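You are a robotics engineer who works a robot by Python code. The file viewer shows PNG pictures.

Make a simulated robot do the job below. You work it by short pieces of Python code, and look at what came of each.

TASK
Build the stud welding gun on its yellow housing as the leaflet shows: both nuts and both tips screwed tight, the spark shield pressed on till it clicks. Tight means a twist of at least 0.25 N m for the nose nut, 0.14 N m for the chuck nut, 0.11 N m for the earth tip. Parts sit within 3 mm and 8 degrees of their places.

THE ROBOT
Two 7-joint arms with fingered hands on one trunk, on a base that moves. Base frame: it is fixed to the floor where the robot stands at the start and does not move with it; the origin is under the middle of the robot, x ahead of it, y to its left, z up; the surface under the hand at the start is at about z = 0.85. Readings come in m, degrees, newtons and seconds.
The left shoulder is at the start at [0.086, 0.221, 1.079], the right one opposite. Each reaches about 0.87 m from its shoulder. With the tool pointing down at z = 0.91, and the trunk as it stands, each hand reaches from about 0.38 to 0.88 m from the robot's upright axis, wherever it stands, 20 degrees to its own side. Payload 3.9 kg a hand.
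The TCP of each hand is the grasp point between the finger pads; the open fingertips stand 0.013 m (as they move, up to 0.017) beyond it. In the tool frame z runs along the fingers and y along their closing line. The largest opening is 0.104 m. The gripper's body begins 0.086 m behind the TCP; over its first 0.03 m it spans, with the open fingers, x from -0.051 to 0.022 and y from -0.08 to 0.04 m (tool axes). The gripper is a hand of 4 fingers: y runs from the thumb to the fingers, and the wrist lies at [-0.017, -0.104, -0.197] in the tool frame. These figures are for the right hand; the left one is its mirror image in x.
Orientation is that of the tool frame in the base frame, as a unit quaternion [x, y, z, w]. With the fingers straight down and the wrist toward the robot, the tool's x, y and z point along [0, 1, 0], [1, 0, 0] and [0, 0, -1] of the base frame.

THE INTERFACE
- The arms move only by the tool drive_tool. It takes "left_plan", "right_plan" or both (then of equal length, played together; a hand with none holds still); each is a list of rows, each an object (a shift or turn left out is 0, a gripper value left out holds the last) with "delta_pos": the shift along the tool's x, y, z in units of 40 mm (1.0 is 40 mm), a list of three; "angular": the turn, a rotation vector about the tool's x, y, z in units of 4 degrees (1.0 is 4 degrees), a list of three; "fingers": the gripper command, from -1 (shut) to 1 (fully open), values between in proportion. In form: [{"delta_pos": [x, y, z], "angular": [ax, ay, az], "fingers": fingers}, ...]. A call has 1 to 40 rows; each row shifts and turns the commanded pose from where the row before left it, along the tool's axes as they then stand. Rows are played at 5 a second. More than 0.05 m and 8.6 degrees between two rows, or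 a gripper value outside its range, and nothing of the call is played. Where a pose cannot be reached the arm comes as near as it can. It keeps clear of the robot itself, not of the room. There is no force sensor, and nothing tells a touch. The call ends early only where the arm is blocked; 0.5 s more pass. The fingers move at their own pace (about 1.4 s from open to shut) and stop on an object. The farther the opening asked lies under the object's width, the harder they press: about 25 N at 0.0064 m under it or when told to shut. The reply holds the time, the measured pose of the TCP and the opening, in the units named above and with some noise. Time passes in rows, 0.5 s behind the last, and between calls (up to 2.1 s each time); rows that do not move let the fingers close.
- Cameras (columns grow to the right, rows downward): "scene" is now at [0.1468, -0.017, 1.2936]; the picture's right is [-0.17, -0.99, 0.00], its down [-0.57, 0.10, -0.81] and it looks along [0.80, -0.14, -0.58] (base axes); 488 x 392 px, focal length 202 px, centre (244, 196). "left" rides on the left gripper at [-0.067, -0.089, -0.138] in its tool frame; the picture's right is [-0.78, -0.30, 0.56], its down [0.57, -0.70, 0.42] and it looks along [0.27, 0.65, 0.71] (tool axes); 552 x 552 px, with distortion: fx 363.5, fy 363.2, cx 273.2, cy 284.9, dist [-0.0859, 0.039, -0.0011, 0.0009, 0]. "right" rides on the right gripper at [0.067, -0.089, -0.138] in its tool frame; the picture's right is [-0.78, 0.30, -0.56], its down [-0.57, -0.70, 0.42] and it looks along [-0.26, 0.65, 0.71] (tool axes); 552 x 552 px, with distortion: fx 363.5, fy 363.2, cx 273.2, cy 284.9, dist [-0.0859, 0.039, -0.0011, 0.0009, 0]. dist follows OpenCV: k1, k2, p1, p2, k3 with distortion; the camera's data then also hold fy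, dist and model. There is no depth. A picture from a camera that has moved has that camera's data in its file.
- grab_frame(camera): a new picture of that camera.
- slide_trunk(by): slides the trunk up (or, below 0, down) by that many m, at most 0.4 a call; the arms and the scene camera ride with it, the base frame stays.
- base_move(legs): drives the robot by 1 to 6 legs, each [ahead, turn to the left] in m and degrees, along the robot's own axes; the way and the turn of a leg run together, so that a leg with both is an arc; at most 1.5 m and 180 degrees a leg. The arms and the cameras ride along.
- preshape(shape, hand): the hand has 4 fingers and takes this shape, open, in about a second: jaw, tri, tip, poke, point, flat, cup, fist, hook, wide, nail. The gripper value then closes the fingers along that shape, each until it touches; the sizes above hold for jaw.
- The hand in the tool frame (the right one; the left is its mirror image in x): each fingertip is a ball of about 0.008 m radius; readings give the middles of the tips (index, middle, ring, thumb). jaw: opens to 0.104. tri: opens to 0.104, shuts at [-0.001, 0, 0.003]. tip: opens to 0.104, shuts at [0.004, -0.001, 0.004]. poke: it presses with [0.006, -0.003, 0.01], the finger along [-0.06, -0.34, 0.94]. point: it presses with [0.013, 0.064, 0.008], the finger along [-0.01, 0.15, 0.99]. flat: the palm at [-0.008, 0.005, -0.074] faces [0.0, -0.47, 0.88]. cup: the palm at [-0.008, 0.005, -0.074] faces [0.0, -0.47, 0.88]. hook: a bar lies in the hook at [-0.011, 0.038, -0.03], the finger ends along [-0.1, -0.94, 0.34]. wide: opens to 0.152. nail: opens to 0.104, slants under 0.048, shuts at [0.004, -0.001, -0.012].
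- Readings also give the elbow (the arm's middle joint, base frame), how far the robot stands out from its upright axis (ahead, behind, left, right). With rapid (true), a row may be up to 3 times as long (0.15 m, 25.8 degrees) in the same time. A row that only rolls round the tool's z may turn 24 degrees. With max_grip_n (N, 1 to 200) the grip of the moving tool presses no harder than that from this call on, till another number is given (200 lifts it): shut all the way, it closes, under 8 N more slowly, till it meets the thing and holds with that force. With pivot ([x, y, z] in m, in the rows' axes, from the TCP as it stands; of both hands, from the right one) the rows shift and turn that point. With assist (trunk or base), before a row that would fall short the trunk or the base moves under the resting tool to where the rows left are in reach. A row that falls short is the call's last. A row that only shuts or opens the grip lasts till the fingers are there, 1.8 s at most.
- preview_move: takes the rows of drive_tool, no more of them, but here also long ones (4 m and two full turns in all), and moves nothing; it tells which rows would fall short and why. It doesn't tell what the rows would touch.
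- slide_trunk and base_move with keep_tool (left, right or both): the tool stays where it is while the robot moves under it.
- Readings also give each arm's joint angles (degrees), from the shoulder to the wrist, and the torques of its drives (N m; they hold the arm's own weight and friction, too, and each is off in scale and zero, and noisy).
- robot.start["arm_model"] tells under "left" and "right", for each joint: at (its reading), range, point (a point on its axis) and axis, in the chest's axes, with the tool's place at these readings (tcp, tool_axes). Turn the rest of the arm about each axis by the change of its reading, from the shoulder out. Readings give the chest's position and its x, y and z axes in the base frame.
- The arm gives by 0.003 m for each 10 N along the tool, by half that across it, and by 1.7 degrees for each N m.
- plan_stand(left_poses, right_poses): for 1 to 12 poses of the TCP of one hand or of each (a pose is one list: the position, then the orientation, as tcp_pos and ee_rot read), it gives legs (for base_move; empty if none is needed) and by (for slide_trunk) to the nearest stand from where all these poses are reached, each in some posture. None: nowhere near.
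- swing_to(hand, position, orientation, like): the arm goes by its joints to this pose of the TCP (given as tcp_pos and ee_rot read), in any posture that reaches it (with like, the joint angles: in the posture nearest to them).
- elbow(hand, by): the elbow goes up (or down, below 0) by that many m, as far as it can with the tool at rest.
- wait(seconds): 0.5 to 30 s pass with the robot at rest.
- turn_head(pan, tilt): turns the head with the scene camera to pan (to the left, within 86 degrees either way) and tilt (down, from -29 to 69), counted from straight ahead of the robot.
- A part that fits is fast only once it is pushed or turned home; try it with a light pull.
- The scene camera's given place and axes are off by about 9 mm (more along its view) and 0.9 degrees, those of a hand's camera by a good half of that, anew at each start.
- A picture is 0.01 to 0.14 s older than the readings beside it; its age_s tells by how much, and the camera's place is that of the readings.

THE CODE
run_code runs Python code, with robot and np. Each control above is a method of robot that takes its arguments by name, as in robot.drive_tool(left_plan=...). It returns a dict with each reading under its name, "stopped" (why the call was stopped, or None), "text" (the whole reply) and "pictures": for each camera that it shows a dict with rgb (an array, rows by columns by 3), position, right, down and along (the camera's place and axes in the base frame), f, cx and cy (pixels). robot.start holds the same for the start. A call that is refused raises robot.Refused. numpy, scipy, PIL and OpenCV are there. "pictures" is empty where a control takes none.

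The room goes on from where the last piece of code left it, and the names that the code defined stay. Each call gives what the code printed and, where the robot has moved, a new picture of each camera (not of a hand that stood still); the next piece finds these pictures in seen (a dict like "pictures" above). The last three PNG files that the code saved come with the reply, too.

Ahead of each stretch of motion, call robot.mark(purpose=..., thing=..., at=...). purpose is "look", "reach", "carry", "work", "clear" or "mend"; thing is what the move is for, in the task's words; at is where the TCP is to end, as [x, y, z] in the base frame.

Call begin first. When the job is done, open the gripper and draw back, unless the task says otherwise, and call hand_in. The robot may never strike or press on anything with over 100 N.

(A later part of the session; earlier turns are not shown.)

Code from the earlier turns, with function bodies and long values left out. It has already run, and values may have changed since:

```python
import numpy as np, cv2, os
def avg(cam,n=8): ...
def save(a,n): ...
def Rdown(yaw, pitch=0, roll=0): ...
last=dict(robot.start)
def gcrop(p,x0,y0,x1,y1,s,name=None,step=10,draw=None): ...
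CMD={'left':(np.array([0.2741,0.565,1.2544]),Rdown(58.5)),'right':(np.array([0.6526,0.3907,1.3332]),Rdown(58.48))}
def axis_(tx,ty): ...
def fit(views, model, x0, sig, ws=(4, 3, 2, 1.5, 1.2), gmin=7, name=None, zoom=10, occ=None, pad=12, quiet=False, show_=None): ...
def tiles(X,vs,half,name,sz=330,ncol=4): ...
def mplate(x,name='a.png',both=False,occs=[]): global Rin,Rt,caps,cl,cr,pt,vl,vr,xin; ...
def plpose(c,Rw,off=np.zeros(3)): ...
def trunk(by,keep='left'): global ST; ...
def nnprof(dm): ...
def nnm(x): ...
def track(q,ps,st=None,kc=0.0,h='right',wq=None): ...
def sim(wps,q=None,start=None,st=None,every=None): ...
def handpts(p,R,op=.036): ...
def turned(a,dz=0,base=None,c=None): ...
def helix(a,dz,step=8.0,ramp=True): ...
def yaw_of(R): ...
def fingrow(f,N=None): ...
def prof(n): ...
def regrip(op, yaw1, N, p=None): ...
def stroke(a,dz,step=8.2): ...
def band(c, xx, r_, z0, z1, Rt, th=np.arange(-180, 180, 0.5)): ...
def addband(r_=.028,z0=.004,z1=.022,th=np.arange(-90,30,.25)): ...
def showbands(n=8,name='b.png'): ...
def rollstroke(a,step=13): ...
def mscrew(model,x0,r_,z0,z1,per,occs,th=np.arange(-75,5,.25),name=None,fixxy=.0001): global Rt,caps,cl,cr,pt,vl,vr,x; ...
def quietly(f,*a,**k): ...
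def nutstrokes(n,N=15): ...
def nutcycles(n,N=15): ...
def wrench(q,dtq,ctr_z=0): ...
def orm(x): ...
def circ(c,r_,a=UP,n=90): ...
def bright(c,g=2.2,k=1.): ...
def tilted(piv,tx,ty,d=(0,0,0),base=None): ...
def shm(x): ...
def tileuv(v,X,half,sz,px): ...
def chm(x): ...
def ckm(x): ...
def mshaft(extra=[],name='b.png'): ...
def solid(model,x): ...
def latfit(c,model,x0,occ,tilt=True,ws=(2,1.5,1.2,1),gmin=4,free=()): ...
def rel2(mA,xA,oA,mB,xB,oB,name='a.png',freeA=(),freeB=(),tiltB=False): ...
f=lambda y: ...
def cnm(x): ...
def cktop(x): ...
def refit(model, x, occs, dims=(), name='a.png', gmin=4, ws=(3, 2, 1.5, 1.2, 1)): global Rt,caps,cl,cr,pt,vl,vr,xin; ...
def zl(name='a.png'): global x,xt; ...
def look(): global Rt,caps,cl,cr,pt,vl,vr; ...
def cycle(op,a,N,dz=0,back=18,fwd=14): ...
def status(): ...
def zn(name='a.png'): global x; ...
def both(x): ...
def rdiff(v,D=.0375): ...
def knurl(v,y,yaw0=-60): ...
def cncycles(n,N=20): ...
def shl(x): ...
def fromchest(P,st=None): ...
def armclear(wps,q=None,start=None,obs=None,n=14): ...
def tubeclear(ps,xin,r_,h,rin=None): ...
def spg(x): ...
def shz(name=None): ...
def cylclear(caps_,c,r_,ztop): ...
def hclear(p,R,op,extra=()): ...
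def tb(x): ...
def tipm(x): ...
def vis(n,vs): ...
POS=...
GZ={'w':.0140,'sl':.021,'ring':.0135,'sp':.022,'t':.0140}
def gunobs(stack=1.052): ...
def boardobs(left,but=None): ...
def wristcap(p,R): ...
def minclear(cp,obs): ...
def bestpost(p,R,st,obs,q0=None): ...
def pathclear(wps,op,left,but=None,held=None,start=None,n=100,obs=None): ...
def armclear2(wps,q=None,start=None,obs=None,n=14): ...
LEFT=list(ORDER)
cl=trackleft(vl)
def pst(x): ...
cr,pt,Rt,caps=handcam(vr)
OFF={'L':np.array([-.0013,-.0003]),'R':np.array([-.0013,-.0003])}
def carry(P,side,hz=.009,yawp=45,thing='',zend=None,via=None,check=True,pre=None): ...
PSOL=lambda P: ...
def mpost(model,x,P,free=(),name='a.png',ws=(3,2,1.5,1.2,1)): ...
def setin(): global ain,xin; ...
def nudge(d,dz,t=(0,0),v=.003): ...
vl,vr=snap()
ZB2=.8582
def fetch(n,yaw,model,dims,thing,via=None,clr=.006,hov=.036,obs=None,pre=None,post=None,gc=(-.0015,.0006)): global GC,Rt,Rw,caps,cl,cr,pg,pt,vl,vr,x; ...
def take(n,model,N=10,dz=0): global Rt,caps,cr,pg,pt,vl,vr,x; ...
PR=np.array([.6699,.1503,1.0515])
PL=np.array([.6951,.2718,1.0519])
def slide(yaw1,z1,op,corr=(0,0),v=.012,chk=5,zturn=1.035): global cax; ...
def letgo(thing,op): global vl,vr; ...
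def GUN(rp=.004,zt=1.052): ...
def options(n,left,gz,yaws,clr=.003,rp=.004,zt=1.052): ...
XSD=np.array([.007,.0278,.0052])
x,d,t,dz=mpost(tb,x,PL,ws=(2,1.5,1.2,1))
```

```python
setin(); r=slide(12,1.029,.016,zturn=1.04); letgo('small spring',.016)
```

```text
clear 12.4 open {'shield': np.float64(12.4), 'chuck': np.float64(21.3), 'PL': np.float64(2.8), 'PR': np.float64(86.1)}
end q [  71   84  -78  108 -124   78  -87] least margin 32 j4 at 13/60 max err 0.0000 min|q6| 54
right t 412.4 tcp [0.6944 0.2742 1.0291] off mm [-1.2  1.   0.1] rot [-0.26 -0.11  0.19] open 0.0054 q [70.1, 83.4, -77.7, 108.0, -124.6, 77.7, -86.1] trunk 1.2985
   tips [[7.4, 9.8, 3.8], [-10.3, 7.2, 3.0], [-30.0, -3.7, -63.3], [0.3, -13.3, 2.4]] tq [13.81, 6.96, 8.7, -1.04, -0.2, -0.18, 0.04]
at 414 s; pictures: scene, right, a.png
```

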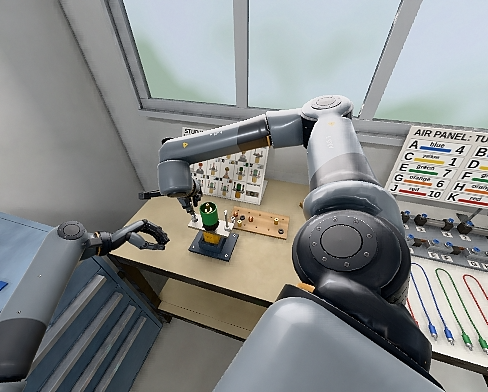

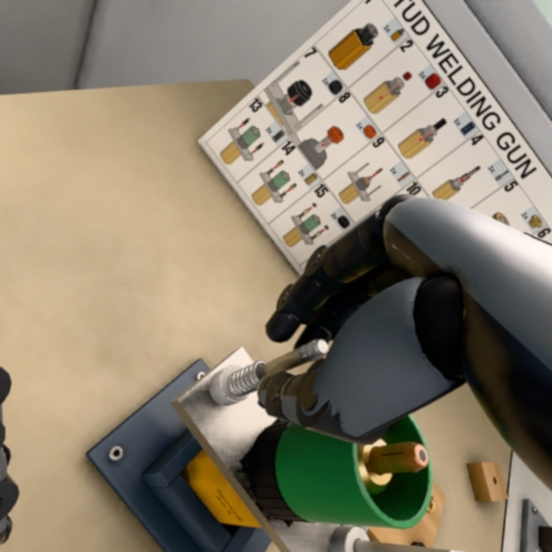

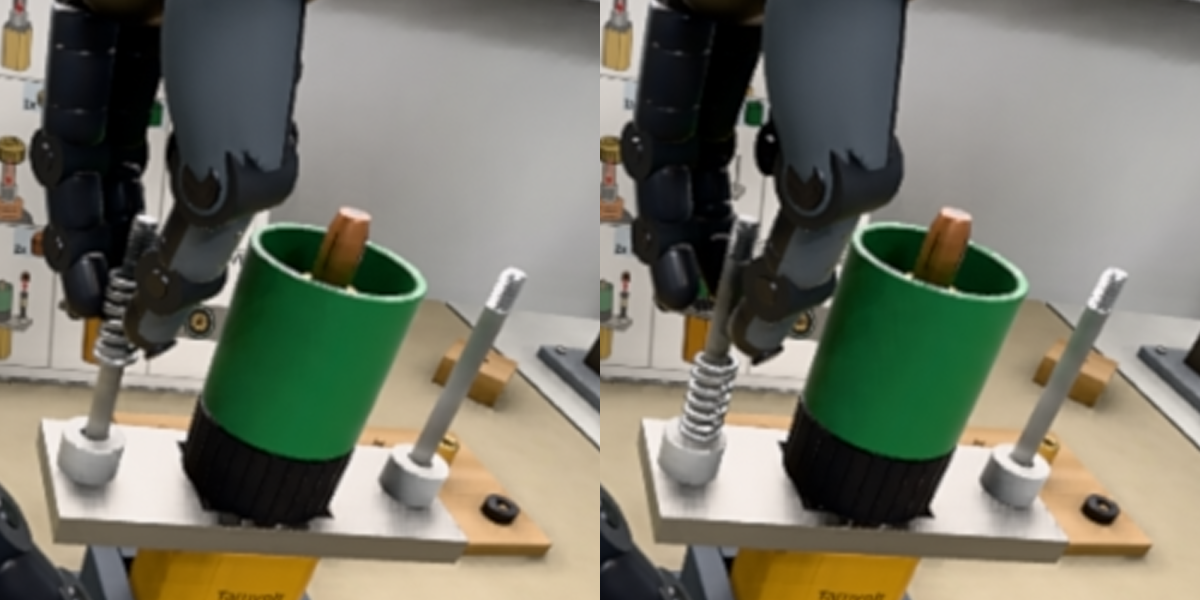

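```python
STACK=[('sL',PL,.011,.978),('sR',PR,.011,.978),('spL',PL,.007,1.007)]
GZ['sp']=.0255
fetch('sp1',-118,tb,XSD,'small spring',via=[.79,.215],clr=.003,hov=.034,gc=(-.0017,.001))
xsl=fit([cr],tb,np.r_[POS['sl2'],ZB2,0,0,.0077,.027,.0046],[.003,.003,.0003,0,0,.0005,.001,.0005],occ=[([],caps)],gmin=4,ws=(6,4,2,1.5,1.2,1),name='b.png',pad=20)
```

```text
end q [ 57  58 -81  39 -86 100 -14] least margin 3 j6 at 45/72 max err 0.0000 min|q6| 78
{'shield': 28, 'PL': 14, 'plate': 36, 'sl2': 22, 't1': 31, 'leaf': 145} arm 44
right t 419.0 tcp [0.79   0.1543 0.9185] off mm [0.7 0.5 0.8] rot [-0.03 -0.11  0.12] open 0.0155 q [57.8, 62.9, -78.9, 45.4, -86.2, 103.2, -11.4] trunk 1.2945
   tips [[7.8, 16.1, 3.8], [-11.3, 14.8, 4.3], [-29.8, -6.8, -54.2], [0.1, -16.7, 3.3]] tq [15.71, 9.84, 5.55, -1.33, 0.6, 0.61, 0.11]
cam-cmd [ 0.7 -1.2 -0.6] read-cmd [0.7 0.5 0.8]
x [785.54, 155.36, 858.2, 0.0, 0.0, 7.0, 27.8, 5.2] sd [0.2, 0.11, 0.29, 0.0, 0.0, 0.0, 0.0, 0.0] [(89, 0.43)]
forearm now (np.float64(0.06625713835475713), 'shield')
x [771.43, 125.19, 858.22, 0.0, 0.0, 8.07, 27.69, 4.6] sd [0.3, 0.2, 0.3, 0.0, 0.0, 0.08, 0.36, 0.5] [(84, 0.16)]
at 419 s; pictures: scene, right, a.png, b.png
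```

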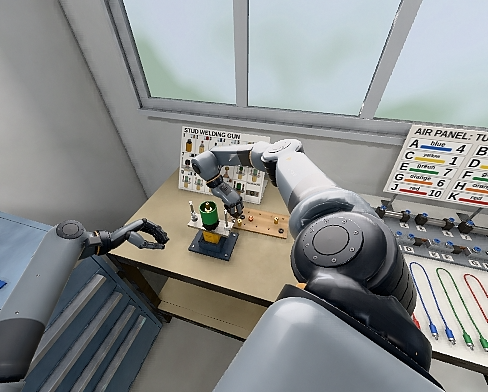

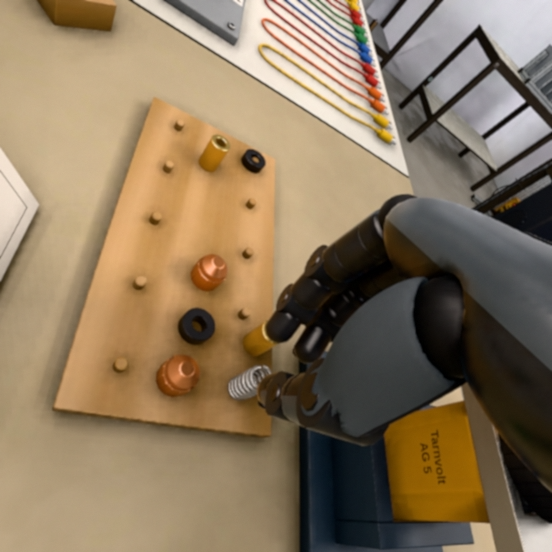

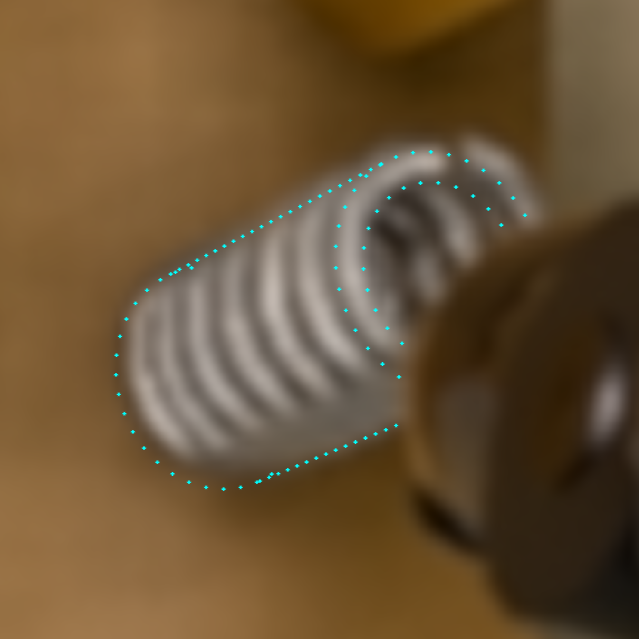

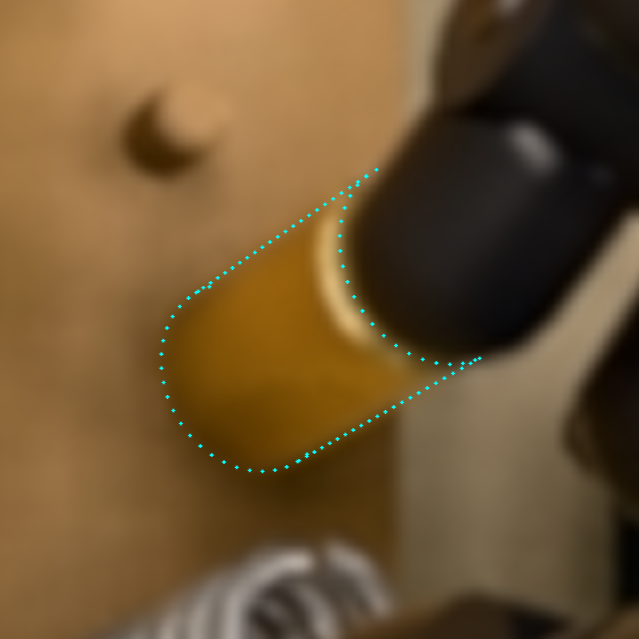

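View /tmp

```text
4.0K	/tmp
```

```python
import inspect
x[1]-=.0005
take('sp1',tb,N=10)
```

```text
right t 420.3 tcp [0.7867 0.1559 0.8839] off mm [-0.8  1.   0.2] rot [ 0.08 -0.14  0.23] open 0.0156 q [56.0, 58.2, -79.5, 39.6, -86.6, 100.5, -13.1] trunk 1.2945
   tips [[7.8, 16.1, 3.8], [-11.3, 14.8, 4.3], [-29.8, -6.8, -54.2], [0.1, -16.7, 3.3]] tq [15.94, 10.24, 4.77, -1.42, 0.56, 0.66, 0.11]
right t 421.2 tcp [0.7869 0.1555 0.884 ] off mm [-0.6  0.6  0.3] rot [0.   0.   0.09] open 0.0042 q [56.0, 58.3, -79.5, 39.7, -86.6, 100.4, -13.1] trunk 1.2945
   tips [[8.2, 10.8, 4.7], [-11.9, 10.1, 4.6], [-29.3, -7.4, -54.3], [-0.6, -13.5, 2.2]] tq [16.26, 9.41, 4.86, -1.94, 0.59, 0.65, 0.02]
(array([-0.00150597,  0.0005715 ,  0.00383333]), np.float64(0.01410063924244997))
cam-cmd [-1.3 -0.2  0.1] read-cmd [-0.6  0.6  0.3]
x [784.68, 154.89, 858.16, 10.55, -27.37, 7.0, 27.8, 5.2] sd [0.3, 0.23, 0.29, 8.08, 8.64, 0.0, 0.0, 0.0] [(77, 0.47)]
xin [-2.45572914  1.3564714  25.69343611]
at 421 s; pictures: scene, right, a.png
```

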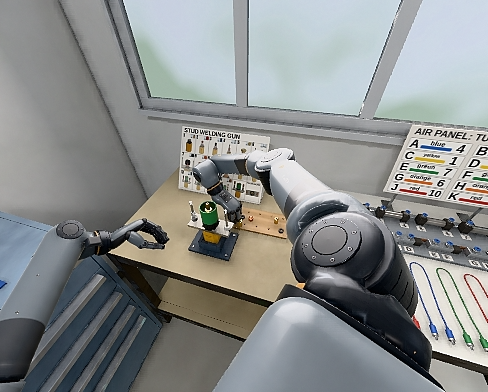

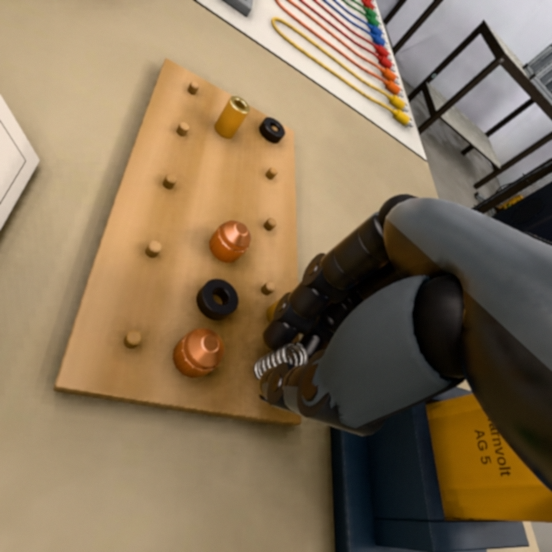

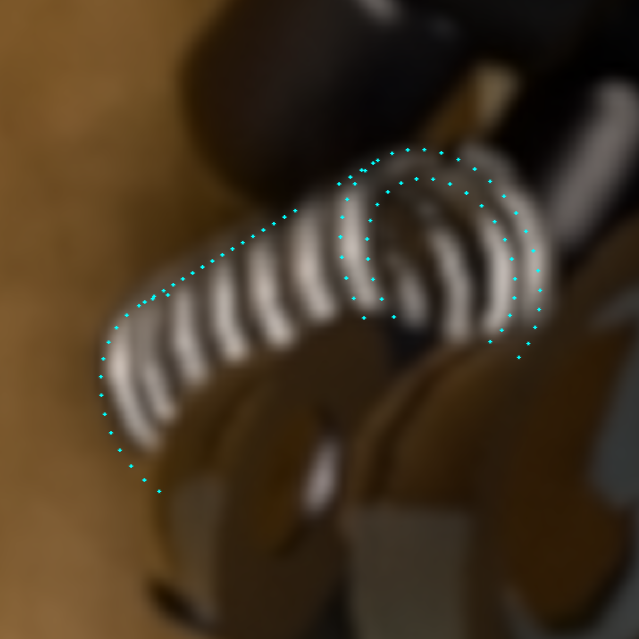

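```python
xin=np.array([-.001,.0005,.024]); ain=np.array([0,0,-1.])
def carryplan(P,side,hz=.009,yawp=45,via=None,pre=None,fr=.55):
    p0,R0=CMD['right']; y0=yaw_of(R0); Rp=Rdown(yawp); ph=np.r_[P[:2]-OFF[side]-(Rp@xin)[:2],P[2]+hz+xin[2]-.0005]
    zt=max(1.0625+xin[2]+.018,ph[2]+.022)
    via=via or ([.80,.17] if side=='L' else [.775,.075])
    w=[dict(p=p0+[0,0,.014],R=R0,v=.008,r=.003),dict(p=p0+[0,0,.06],R=R0,v=.035,r=.025)]+(pre or [])+[dict(p=np.r_[via,zt-.012],R=Rdown(y0+(yawp-y0)*fr),r=.05),dict(p=np.r_[ph[:2]+[.003,0],zt],R=Rp,r=.02),dict(p=ph,R=Rp,v=.012)]
    sim(w+[dict(p=ph-[0,0,.02],R=Rp)]); cc=pathclear(w,last['right_opening'],LEFT,held=(xin[2],.011),obs=gunobs()[:2]+[('PL',PL,.004,1.052),('PR',PR,.004,1.052)]+gunobs()[4:]); ac=armclear2(w); print(cc,ac)
    return w
for via in ([.775,.075],[.77,.12],[.76,.135]):
    carryplan(np.array(PR),'R',via=via)
```

```text
end q [  65  124  -81  130 -108   39 -129] least margin 10 j6 at 12/72 max err 0.0000 min|q6| 39
{'shield': 24, 'chuck': 36, 'PR': 0, 'plate': 26, 'leaf': 138} 43
end q [  67  124  -83  130 -108   39 -129] least margin 10 j6 at 12/72 max err 0.0000 min|q6| 39
{'shield': 24, 'chuck': 36, 'PR': 0, 'plate': 26, 'leaf': 138} 43
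end q [  68  124  -84  130 -108   40 -129] least margin 10 j6 at 13/72 max err 0.0000 min|q6| 40
{'shield': 24, 'chuck': 36, 'PR': 0, 'plate': 26, 'leaf': 138} 43
at 421 s; pictures: none, as the robot has not moved
```

```python
PL=np.array(PL); PR=np.array(PR)
r=carry(PR,'R',thing='small spring',via=[.765,.125],zend=1.0)
x,d,t,dz=mpost(tb,x,PR)
```

```text
end q [  67  124  -83  130 -108   39 -129] least margin 10 j6 at 12/72 max err 0.0000 min|q6| 39
{'shield': 24, 'chuck': 36, 'PR': 0, 'plate': 26, 'leaf': 138} 43
right t 427.0 tcp [0.6687 0.1527 1.0825] off mm [-1.4  1.7 -1.5] rot [-0.04 -0.11  0.08] open 0.0041 q [68.2, 125.7, -81.9, 131.0, -105.5, 41.0, -130.8] trunk 1.2948
   tips [[7.6, 10.1, 4.0], [-11.4, 9.0, 4.4], [-30.7, -4.7, -65.3], [-0.5, -11.7, 2.9]] tq [5.49, 5.23, 7.13, -2.68, 0.45, -0.53, 0.06]
tool-cmd [-0.79  0.27 -1.02] [ 0.01 -0.22 -0.19]
joint [ 670.27  150.59 1059.  ] tilt [2.62 1.63] in tool [-1.04  0.14 23.98]
lateral [ 0.7  -0.24] -> off [ 1.02 -0.13] tilt [1.13 1.65] dz [7.64 8.71] target [669.46 150.69] [1051.32 1050.32]
at 427 s; pictures: scene, right, a.png
```

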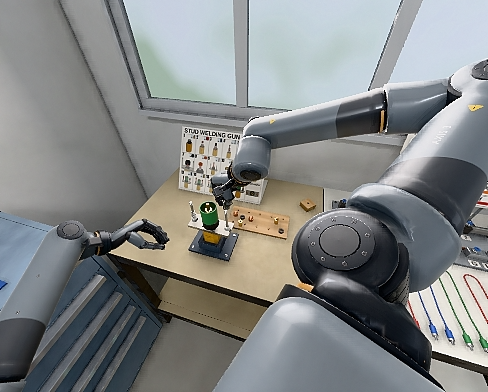

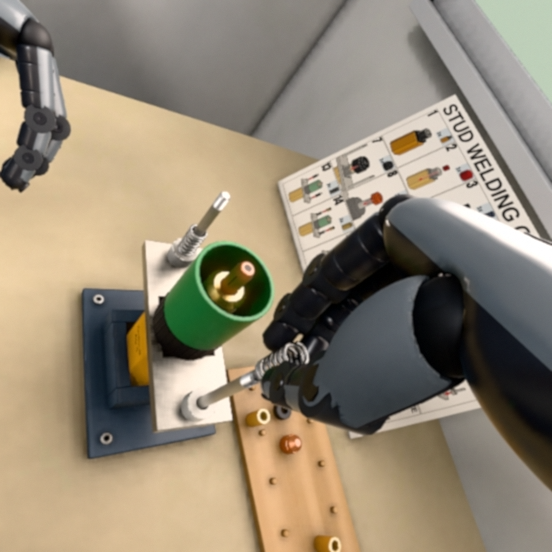

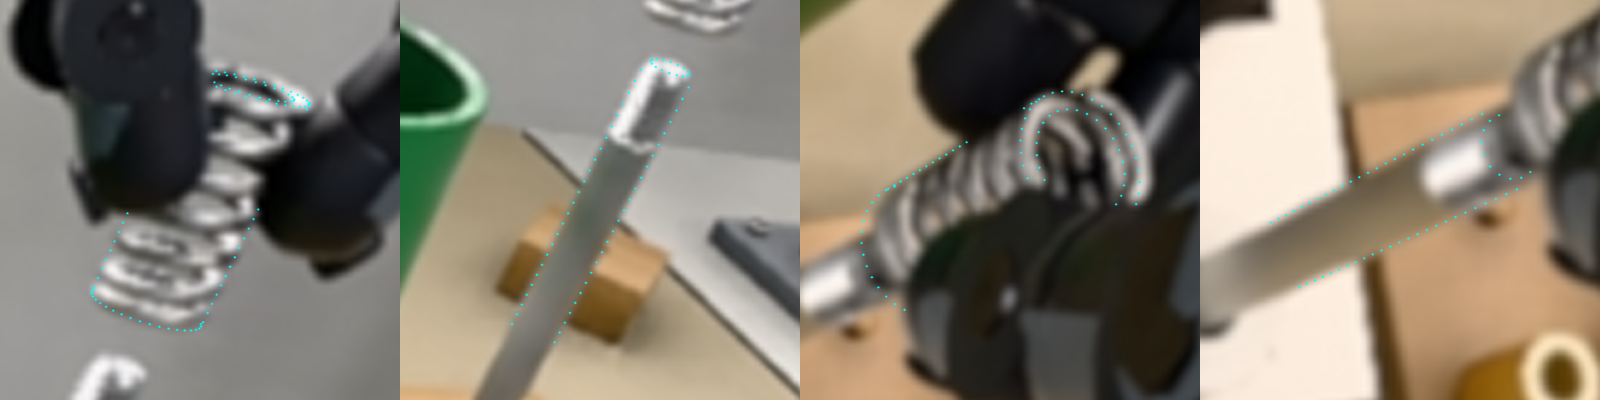

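```python
nudge(d*0.9,.0052)
x,d,t,dz=mpost(tb,x,PR)
```

```text
right t 428.0 tcp [0.6681 0.1524 1.0786] off mm [-1.1  1.3 -0.2] rot [ 0.02 -0.26 -0.18] open 0.0041 q [67.8, 125.1, -82.1, 131.0, -106.8, 40.8, -129.5] trunk 1.2948
   tips [[7.6, 10.1, 4.0], [-11.4, 9.0, 4.4], [-30.7, -4.7, -65.3], [-0.5, -11.7, 2.9]] tq [5.48, 5.15, 7.03, -2.08, 0.37, -0.57, 0.12]
tool-cmd [-0.61  0.46 -0.86] [ 0.04 -0.23 -0.26]
joint [ 670.74  151.06 1054.24] tilt [-0.14  1.33] in tool [-1.78  1.1  23.71]
lateral [0.79 0.33] -> off [0.69 0.4 ] tilt [0.97 1.46] dz [2.71 2.6 ] target [669.8  150.62] [1051.54 1051.5 ]
at 428 s; pictures: scene, right, a.png
```

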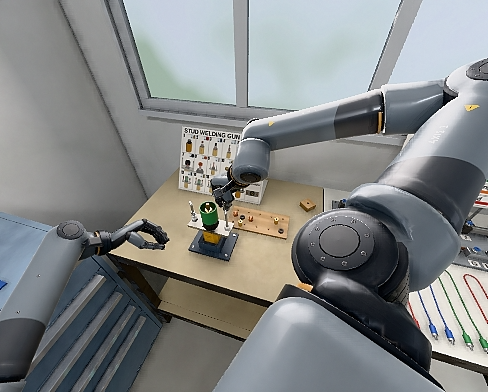

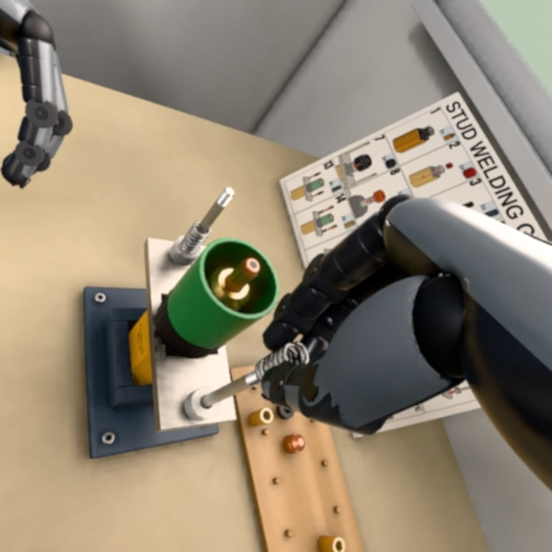

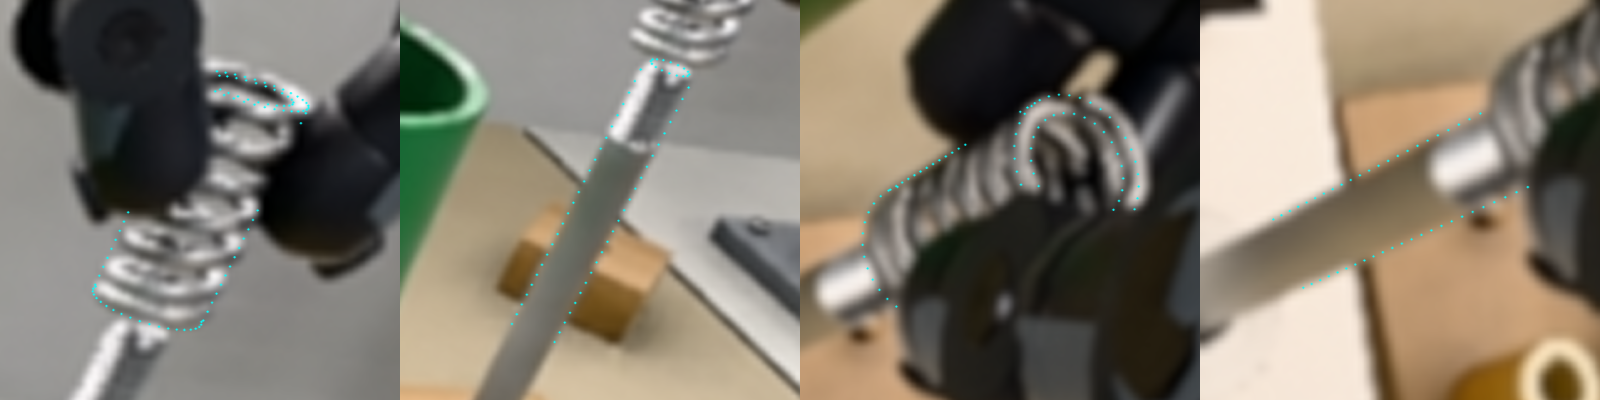

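```python
nudge(d*0.9,.0085)
x,d,t,dz=mpost(tb,x,PR)
```

```text
right t 429.1 tcp [0.6662 0.1517 1.0706] off mm [-2.4  1.   0.3] rot [ 0.02 -0.26 -0.18] open 0.0041 q [67.1, 124.3, -82.5, 131.1, -108.8, 40.3, -127.7] trunk 1.2948
   tips [[7.6, 10.1, 4.0], [-11.4, 9.0, 4.4], [-30.7, -4.7, -65.3], [-0.5, -11.7, 2.9]] tq [5.41, 5.05, 7.3, -1.95, 0.32, -0.5, 0.11]
tool-cmd [-1.37  0.49 -0.35] [ 0.09 -0.25 -0.27]
joint [ 669.19  150.77 1046.16] tilt [-0.07  1.06] in tool [-1.64  0.99 23.8 ]
lateral [-0.23  0.3 ] -> off [-0.51  0.25] tilt [0.44 1.07] dz [-5.33 -5.39] target [669.64 150.52] [1051.5 1051.5]
at 429 s; pictures: scene, right, a.png
```

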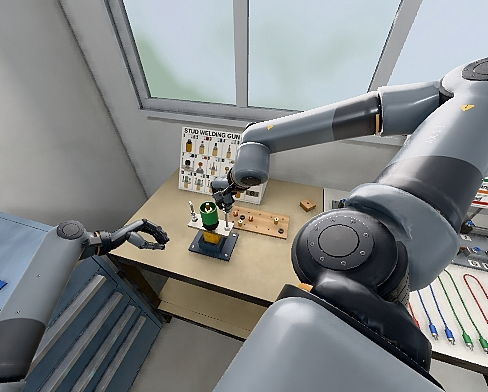

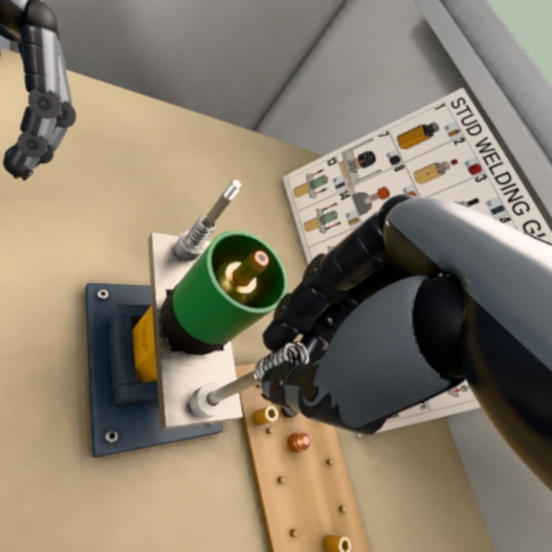

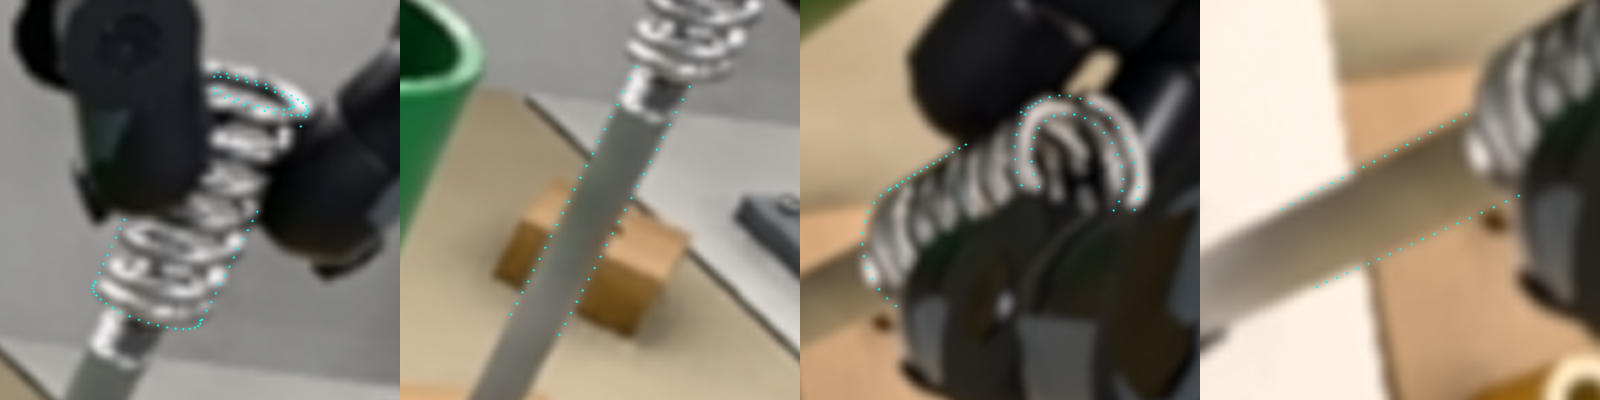

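```python
r=slide(-10,1.0035,.016,corr=(.0004,-.0002))
look(); status()
tiles(np.r_[PR[:2],1.0],[vl,vr],.05,'a.png',sz=600)
```

```text
clear 12.3 open {'shield': np.float64(16.7), 'chuck': np.float64(37.5), 'PL': np.float64(100.2), 'PR': np.float64(3.6)}
end q [  61   98  -76  125 -124   84  -62] least margin 11 j4 at 16/60 max err 0.0000 min|q6| 40
right t 431.7 tcp [0.6687 0.1531 1.0026] off mm [-1.5  1.3 -0.9] rot [-0.09 -0.07  0.02] open 0.004 q [68.3, 97.0, -84.9, 124.9, -124.3, 83.5, -60.1] trunk 1.2947
   tips [[7.6, 10.1, 4.0], [-11.4, 9.0, 4.4], [-30.7, -4.7, -65.3], [-0.5, -11.7, 2.9]] tq [9.46, 5.94, 7.04, -0.6, 0.02, 0.28, 0.12]
tool-cmd [-1.03  0.14 -1.12] [-0.21 -0.23 -0.04]
  t 431.7 tips x [  7.6 -11.4  -0.5] y [ 10.1   9.  -11.7] yaw lag -0.04 tq [-0.6, 0.02, 0.28, 0.12] dz -1.1
at 432 s; pictures: scene, right, a.png
```

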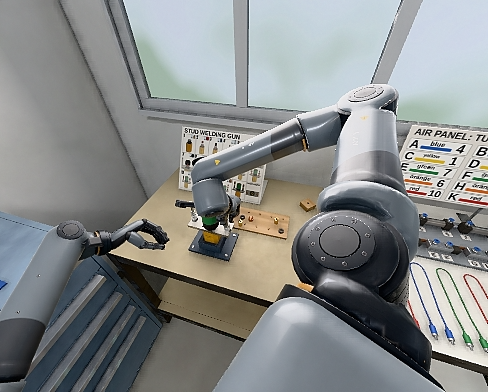

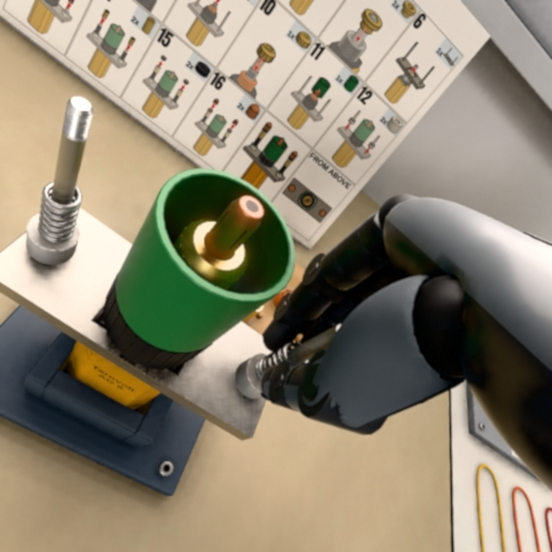

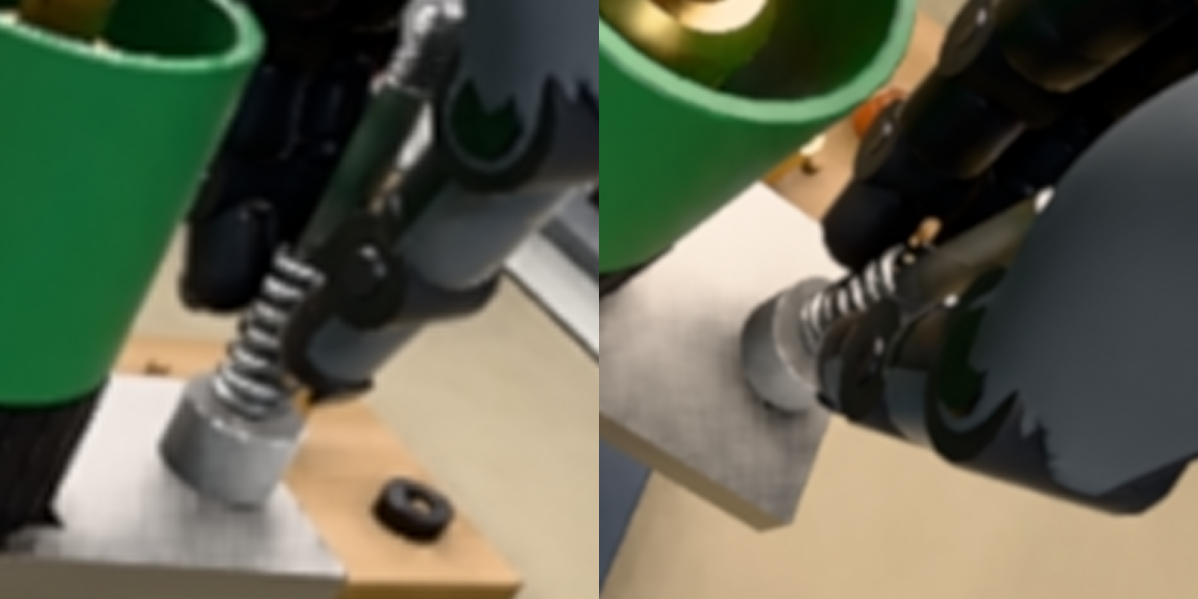

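```python
letgo('small spring',.016)
STACK.append(('spR',PR,.007,1.007))
options('sl1',LEFT,GZ['sl'],[-40,-25,-10,0,10],clr=.006)
options('sl2',LEFT,GZ['sl'],[-130,-115,-100,-85,-70],clr=.006)
```

```text
sl1 -40 board 12 peg gun 65 PR margin 42 arm 68 elbow z 1.35; arm range [(np.float64(1.37), 68), (np.float64(1.35), 68), (np.float64(1.32), 68), (np.float64(1.27), 68), (np.float64(1.14), 68)]
sl1 -25 board 11 peg gun 62 plate margin 34 arm 89 elbow z 1.34; arm range [(np.float64(1.37), 89), (np.float64(1.35), 89), (np.float64(1.34), 89), (np.float64(1.3), 89), (np.float64(1.17), 89)]
sl1 -10 board 11 peg gun 60 plate margin 28 arm 115 elbow z 1.35; arm range [(np.float64(1.37), 115), (np.float64(1.36), 115), (np.float64(1.35), 115), (np.float64(1.31), 115), (np.float64(1.16), 115)]
sl1 0 board 10 peg gun 66 plate margin 25 arm 133 elbow z 1.35; arm range [(np.float64(1.38), 133), (np.float64(1.37), 133), (np.float64(1.36), 133), (np.float64(1.27), 133), (np.float64(1.08), 133)]
sl1 10 board 11 peg gun 77 plate margin 23 arm 151 elbow z 1.22; arm range [(np.float64(1.38), 151), (np.float64(1.37), 151), (np.float64(1.37), 151), (np.float64(1.28), 151), (np.float64(1.08), 151)]
sl2 -130 board 6 peg gun 17 plate margin 26 arm 55 elbow z 1.28; arm range [(np.float64(1.3), 56), (np.float64(1.27), 55), (np.float64(1.24), 54), (np.float64(1.21), 51)]
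sl2 -115 board 4 peg gun 23 plate margin 28 arm 37 elbow z 1.28; arm range [(np.float64(1.31), 38), (np.float64(1.28), 37), (np.float64(1.26), 36), (np.float64(1.23), 33), (np.float64(1.2), 30)]
sl2 -100 board 4 peg gun 15 shield margin 30 arm 18 elbow z 1.29; arm range [(np.float64(1.32), 18), (np.float64(1.29), 18), (np.float64(1.26), 18), (np.float64(1.22), 14)]
sl2 -85 board 5 peg gun -8 shield margin 32 arm -5 elbow z 1.30; arm range [(np.float64(1.33), -5), (np.float64(1.3), -5), (np.float64(1.27), -5), (np.float64(1.23), -5), (np.float64(1.18), -5)]
sl2 -70 board 6 peg gun -26 shield margin 35 arm -23 elbow z 1.31; arm range [(np.float64(1.35), -23), (np.float64(1.31), -23), (np.float64(1.27), -23), (np.float64(1.22), -23), (np.float64(1.16), -23)]
at 433 s; pictures: scene, right, a.png
```

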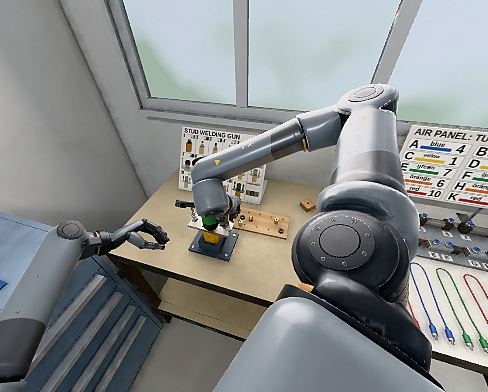

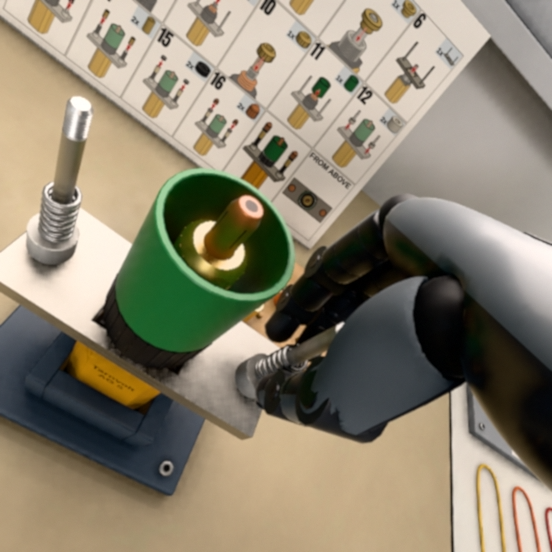

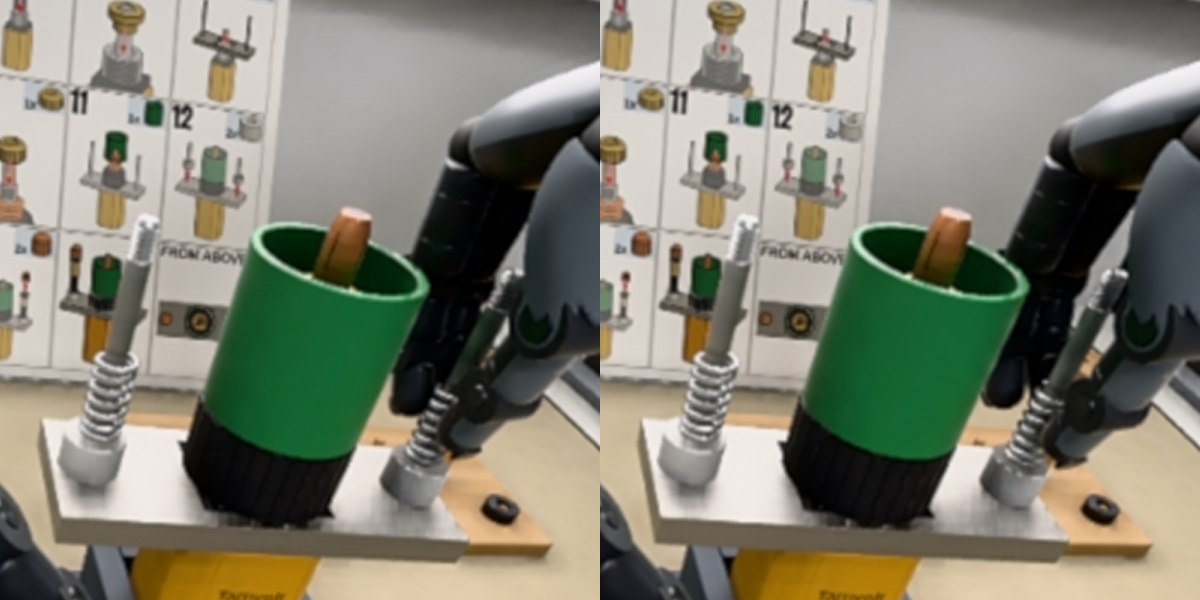

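```python
V=avg('right',12)
save(gcrop(V,0,0,400,240,4),'a.png')
V2=avg('left',12)
save(gcrop(V2,130,60,380,240,6),'b.png')
```

```text
at 433 s; pictures: a.png, b.png
```

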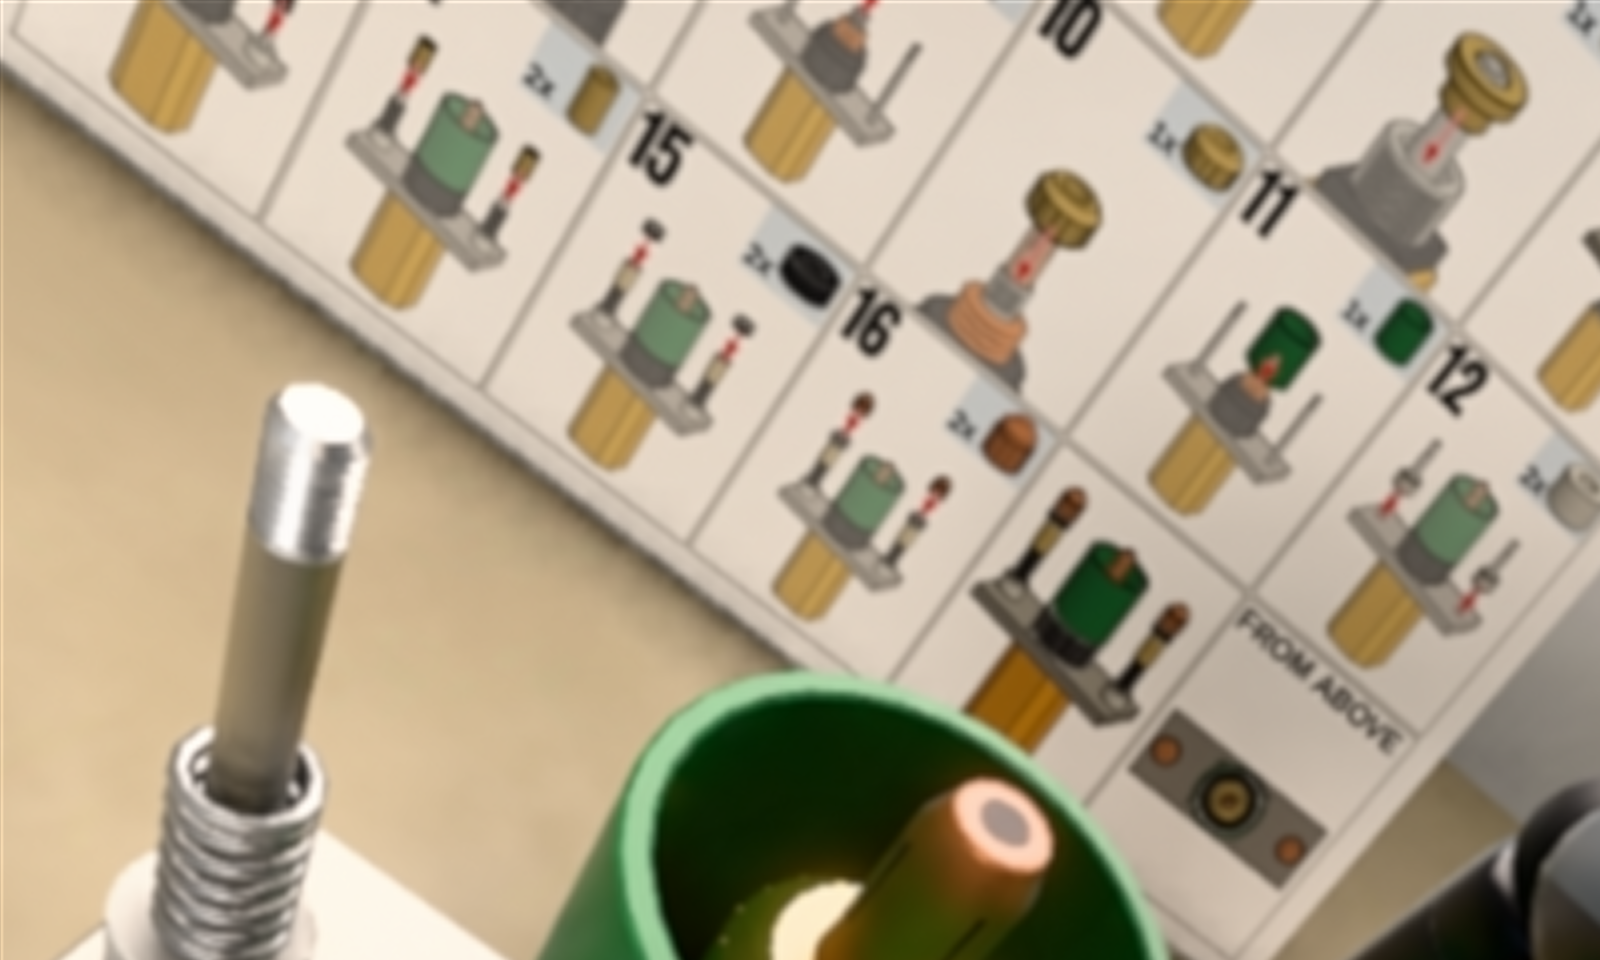

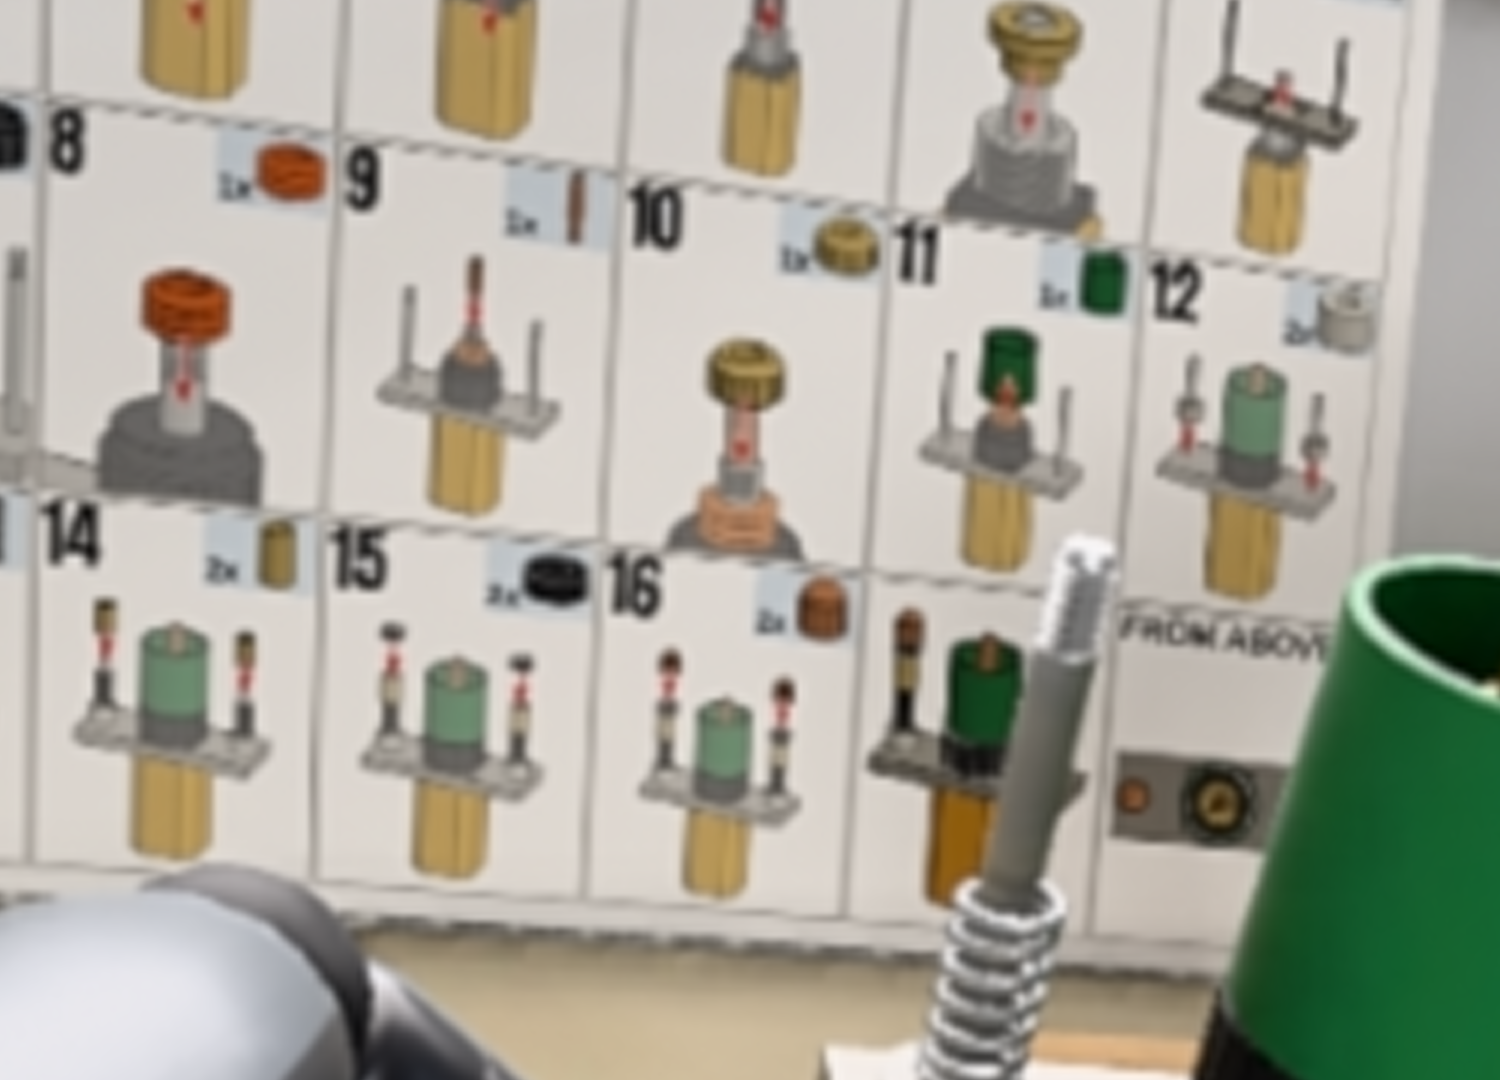

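```python
XSL=[.0078,.027,.0045]
fetch('sl1',-10,tb,XSL,'brass sleeve',via=[.745,.07],gc=(-.0015,.0008))
```

```text
end q [  47  107  -94  106 -138   44  -64] least margin 17 j4 at 16/72 max err 0.0000 min|q6| 44
{'shield': 24, 'chuck': 39, 'PR': 15, 'leaf': 109} arm 115
right t 436.5 tcp [ 0.7993 -0.0214  0.9164] off mm [-1.6  0.7  1.2] rot [-0.09 -0.07  0.02] open 0.0191 q [51.8, 112.8, -95.5, 110.0, -133.8, 45.6, -69.3] trunk 1.2947
   tips [[7.6, 18.4, 4.2], [-11.6, 19.2, 3.7], [-29.8, -7.1, -53.9], [0.1, -19.7, 3.1]] tq [5.43, 9.59, 5.73, -1.82, -0.12, 0.31, 0.1]
cam-cmd [-0.7 -0.4  0.7] read-cmd [-1.6  0.7  1.2]
x [801.87, -23.86, 858.19, 0.0, 0.0, 7.8, 27.0, 4.5] sd [0.16, 0.17, 0.3, 0.0, 0.0, 0.0, 0.0, 0.0] [(105, 0.54)]
forearm now (np.float64(0.12278265129519819), 'PR')
at 437 s; pictures: scene, right, a.png
```

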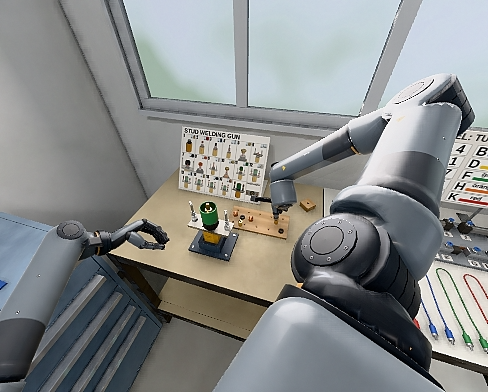

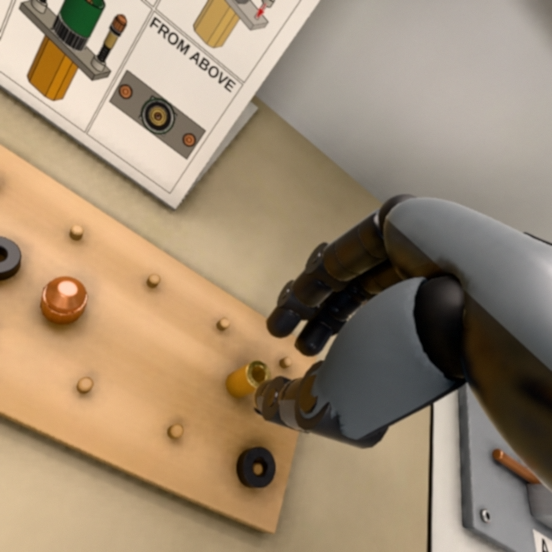

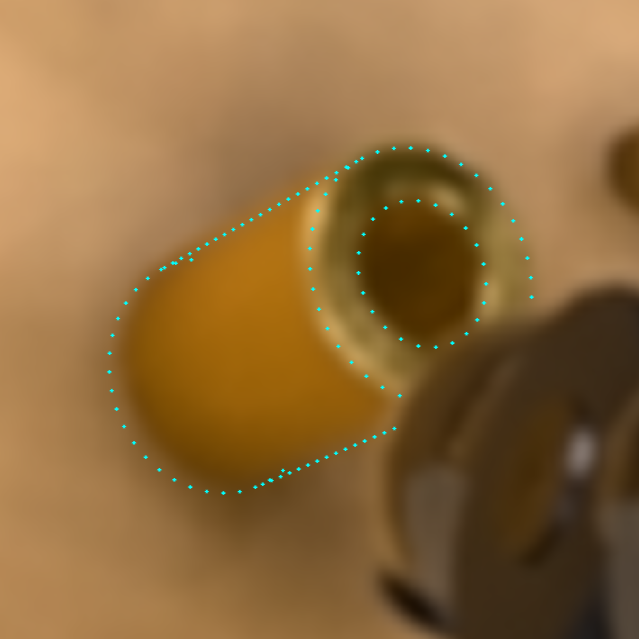

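```python
take('sl1',tb,N=10)
def slm(x): return x[:3],axis_(x[3],x[4]),[(x[5]-x[8],0),(x[5],x[8]),(x[5],x[6]-x[8]),(x[5]-x[8],x[6])],[(x[7],x[6])]
xx=fit([cr],tb,x,[.003,.003,.0003,.02,.02,.0004,.001,.0004],occ=[([],caps)],name='b.png',gmin=4)
```

```text
right t 437.6 tcp [ 0.801  -0.0218  0.8804] off mm [-0.3  0.4  1.2] rot [-0.09 -0.07  0.18] open 0.0191 q [49.1, 106.7, -96.5, 106.1, -138.4, 44.6, -63.5] trunk 1.2947
   tips [[7.6, 18.4, 4.2], [-11.6, 19.2, 3.7], [-29.8, -7.1, -53.9], [0.1, -19.7, 3.1]] tq [6.49, 10.97, 5.71, -1.52, -0.14, 0.36, 0.11]
right t 438.9 tcp [ 0.801  -0.0219  0.8808] off mm [-0.3  0.3  1.6] rot [-0.09 -0.07  0.02] open 0.0086 q [49.1, 106.7, -96.5, 106.2, -138.4, 44.7, -63.5] trunk 1.2947
   tips [[7.9, 10.6, 4.1], [-11.1, 13.0, 3.6], [-30.0, -7.2, -57.9], [-0.4, -12.3, 1.7]] tq [6.64, 10.15, 5.66, -1.8, -0.08, 0.26, 0.06]
(array([-0.00289373,  0.00155799,  0.00313333]), np.float64(0.014080572707760376))
cam-cmd [-0.1  0.8  0.5] read-cmd [-0.3  0.3  1.6]
x [800.97, -23.36, 858.17, -2.88, -6.52, 7.8, 27.0, 4.5] sd [0.32, 0.33, 0.3, 13.22, 12.59, 0.0, 0.0, 0.0] [(47, 0.32)]
xin [-1.12998038 -0.2003133  21.73936153]
x [801.3, -23.37, 858.17, -3.62, -10.72, 7.6, 26.81, 4.48] sd [0.54, 0.57, 0.3, 14.8, 13.88, 0.2, 0.78, 0.16] [(43, 0.35)]
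at 439 s; pictures: scene, right, a.png, b.png
```

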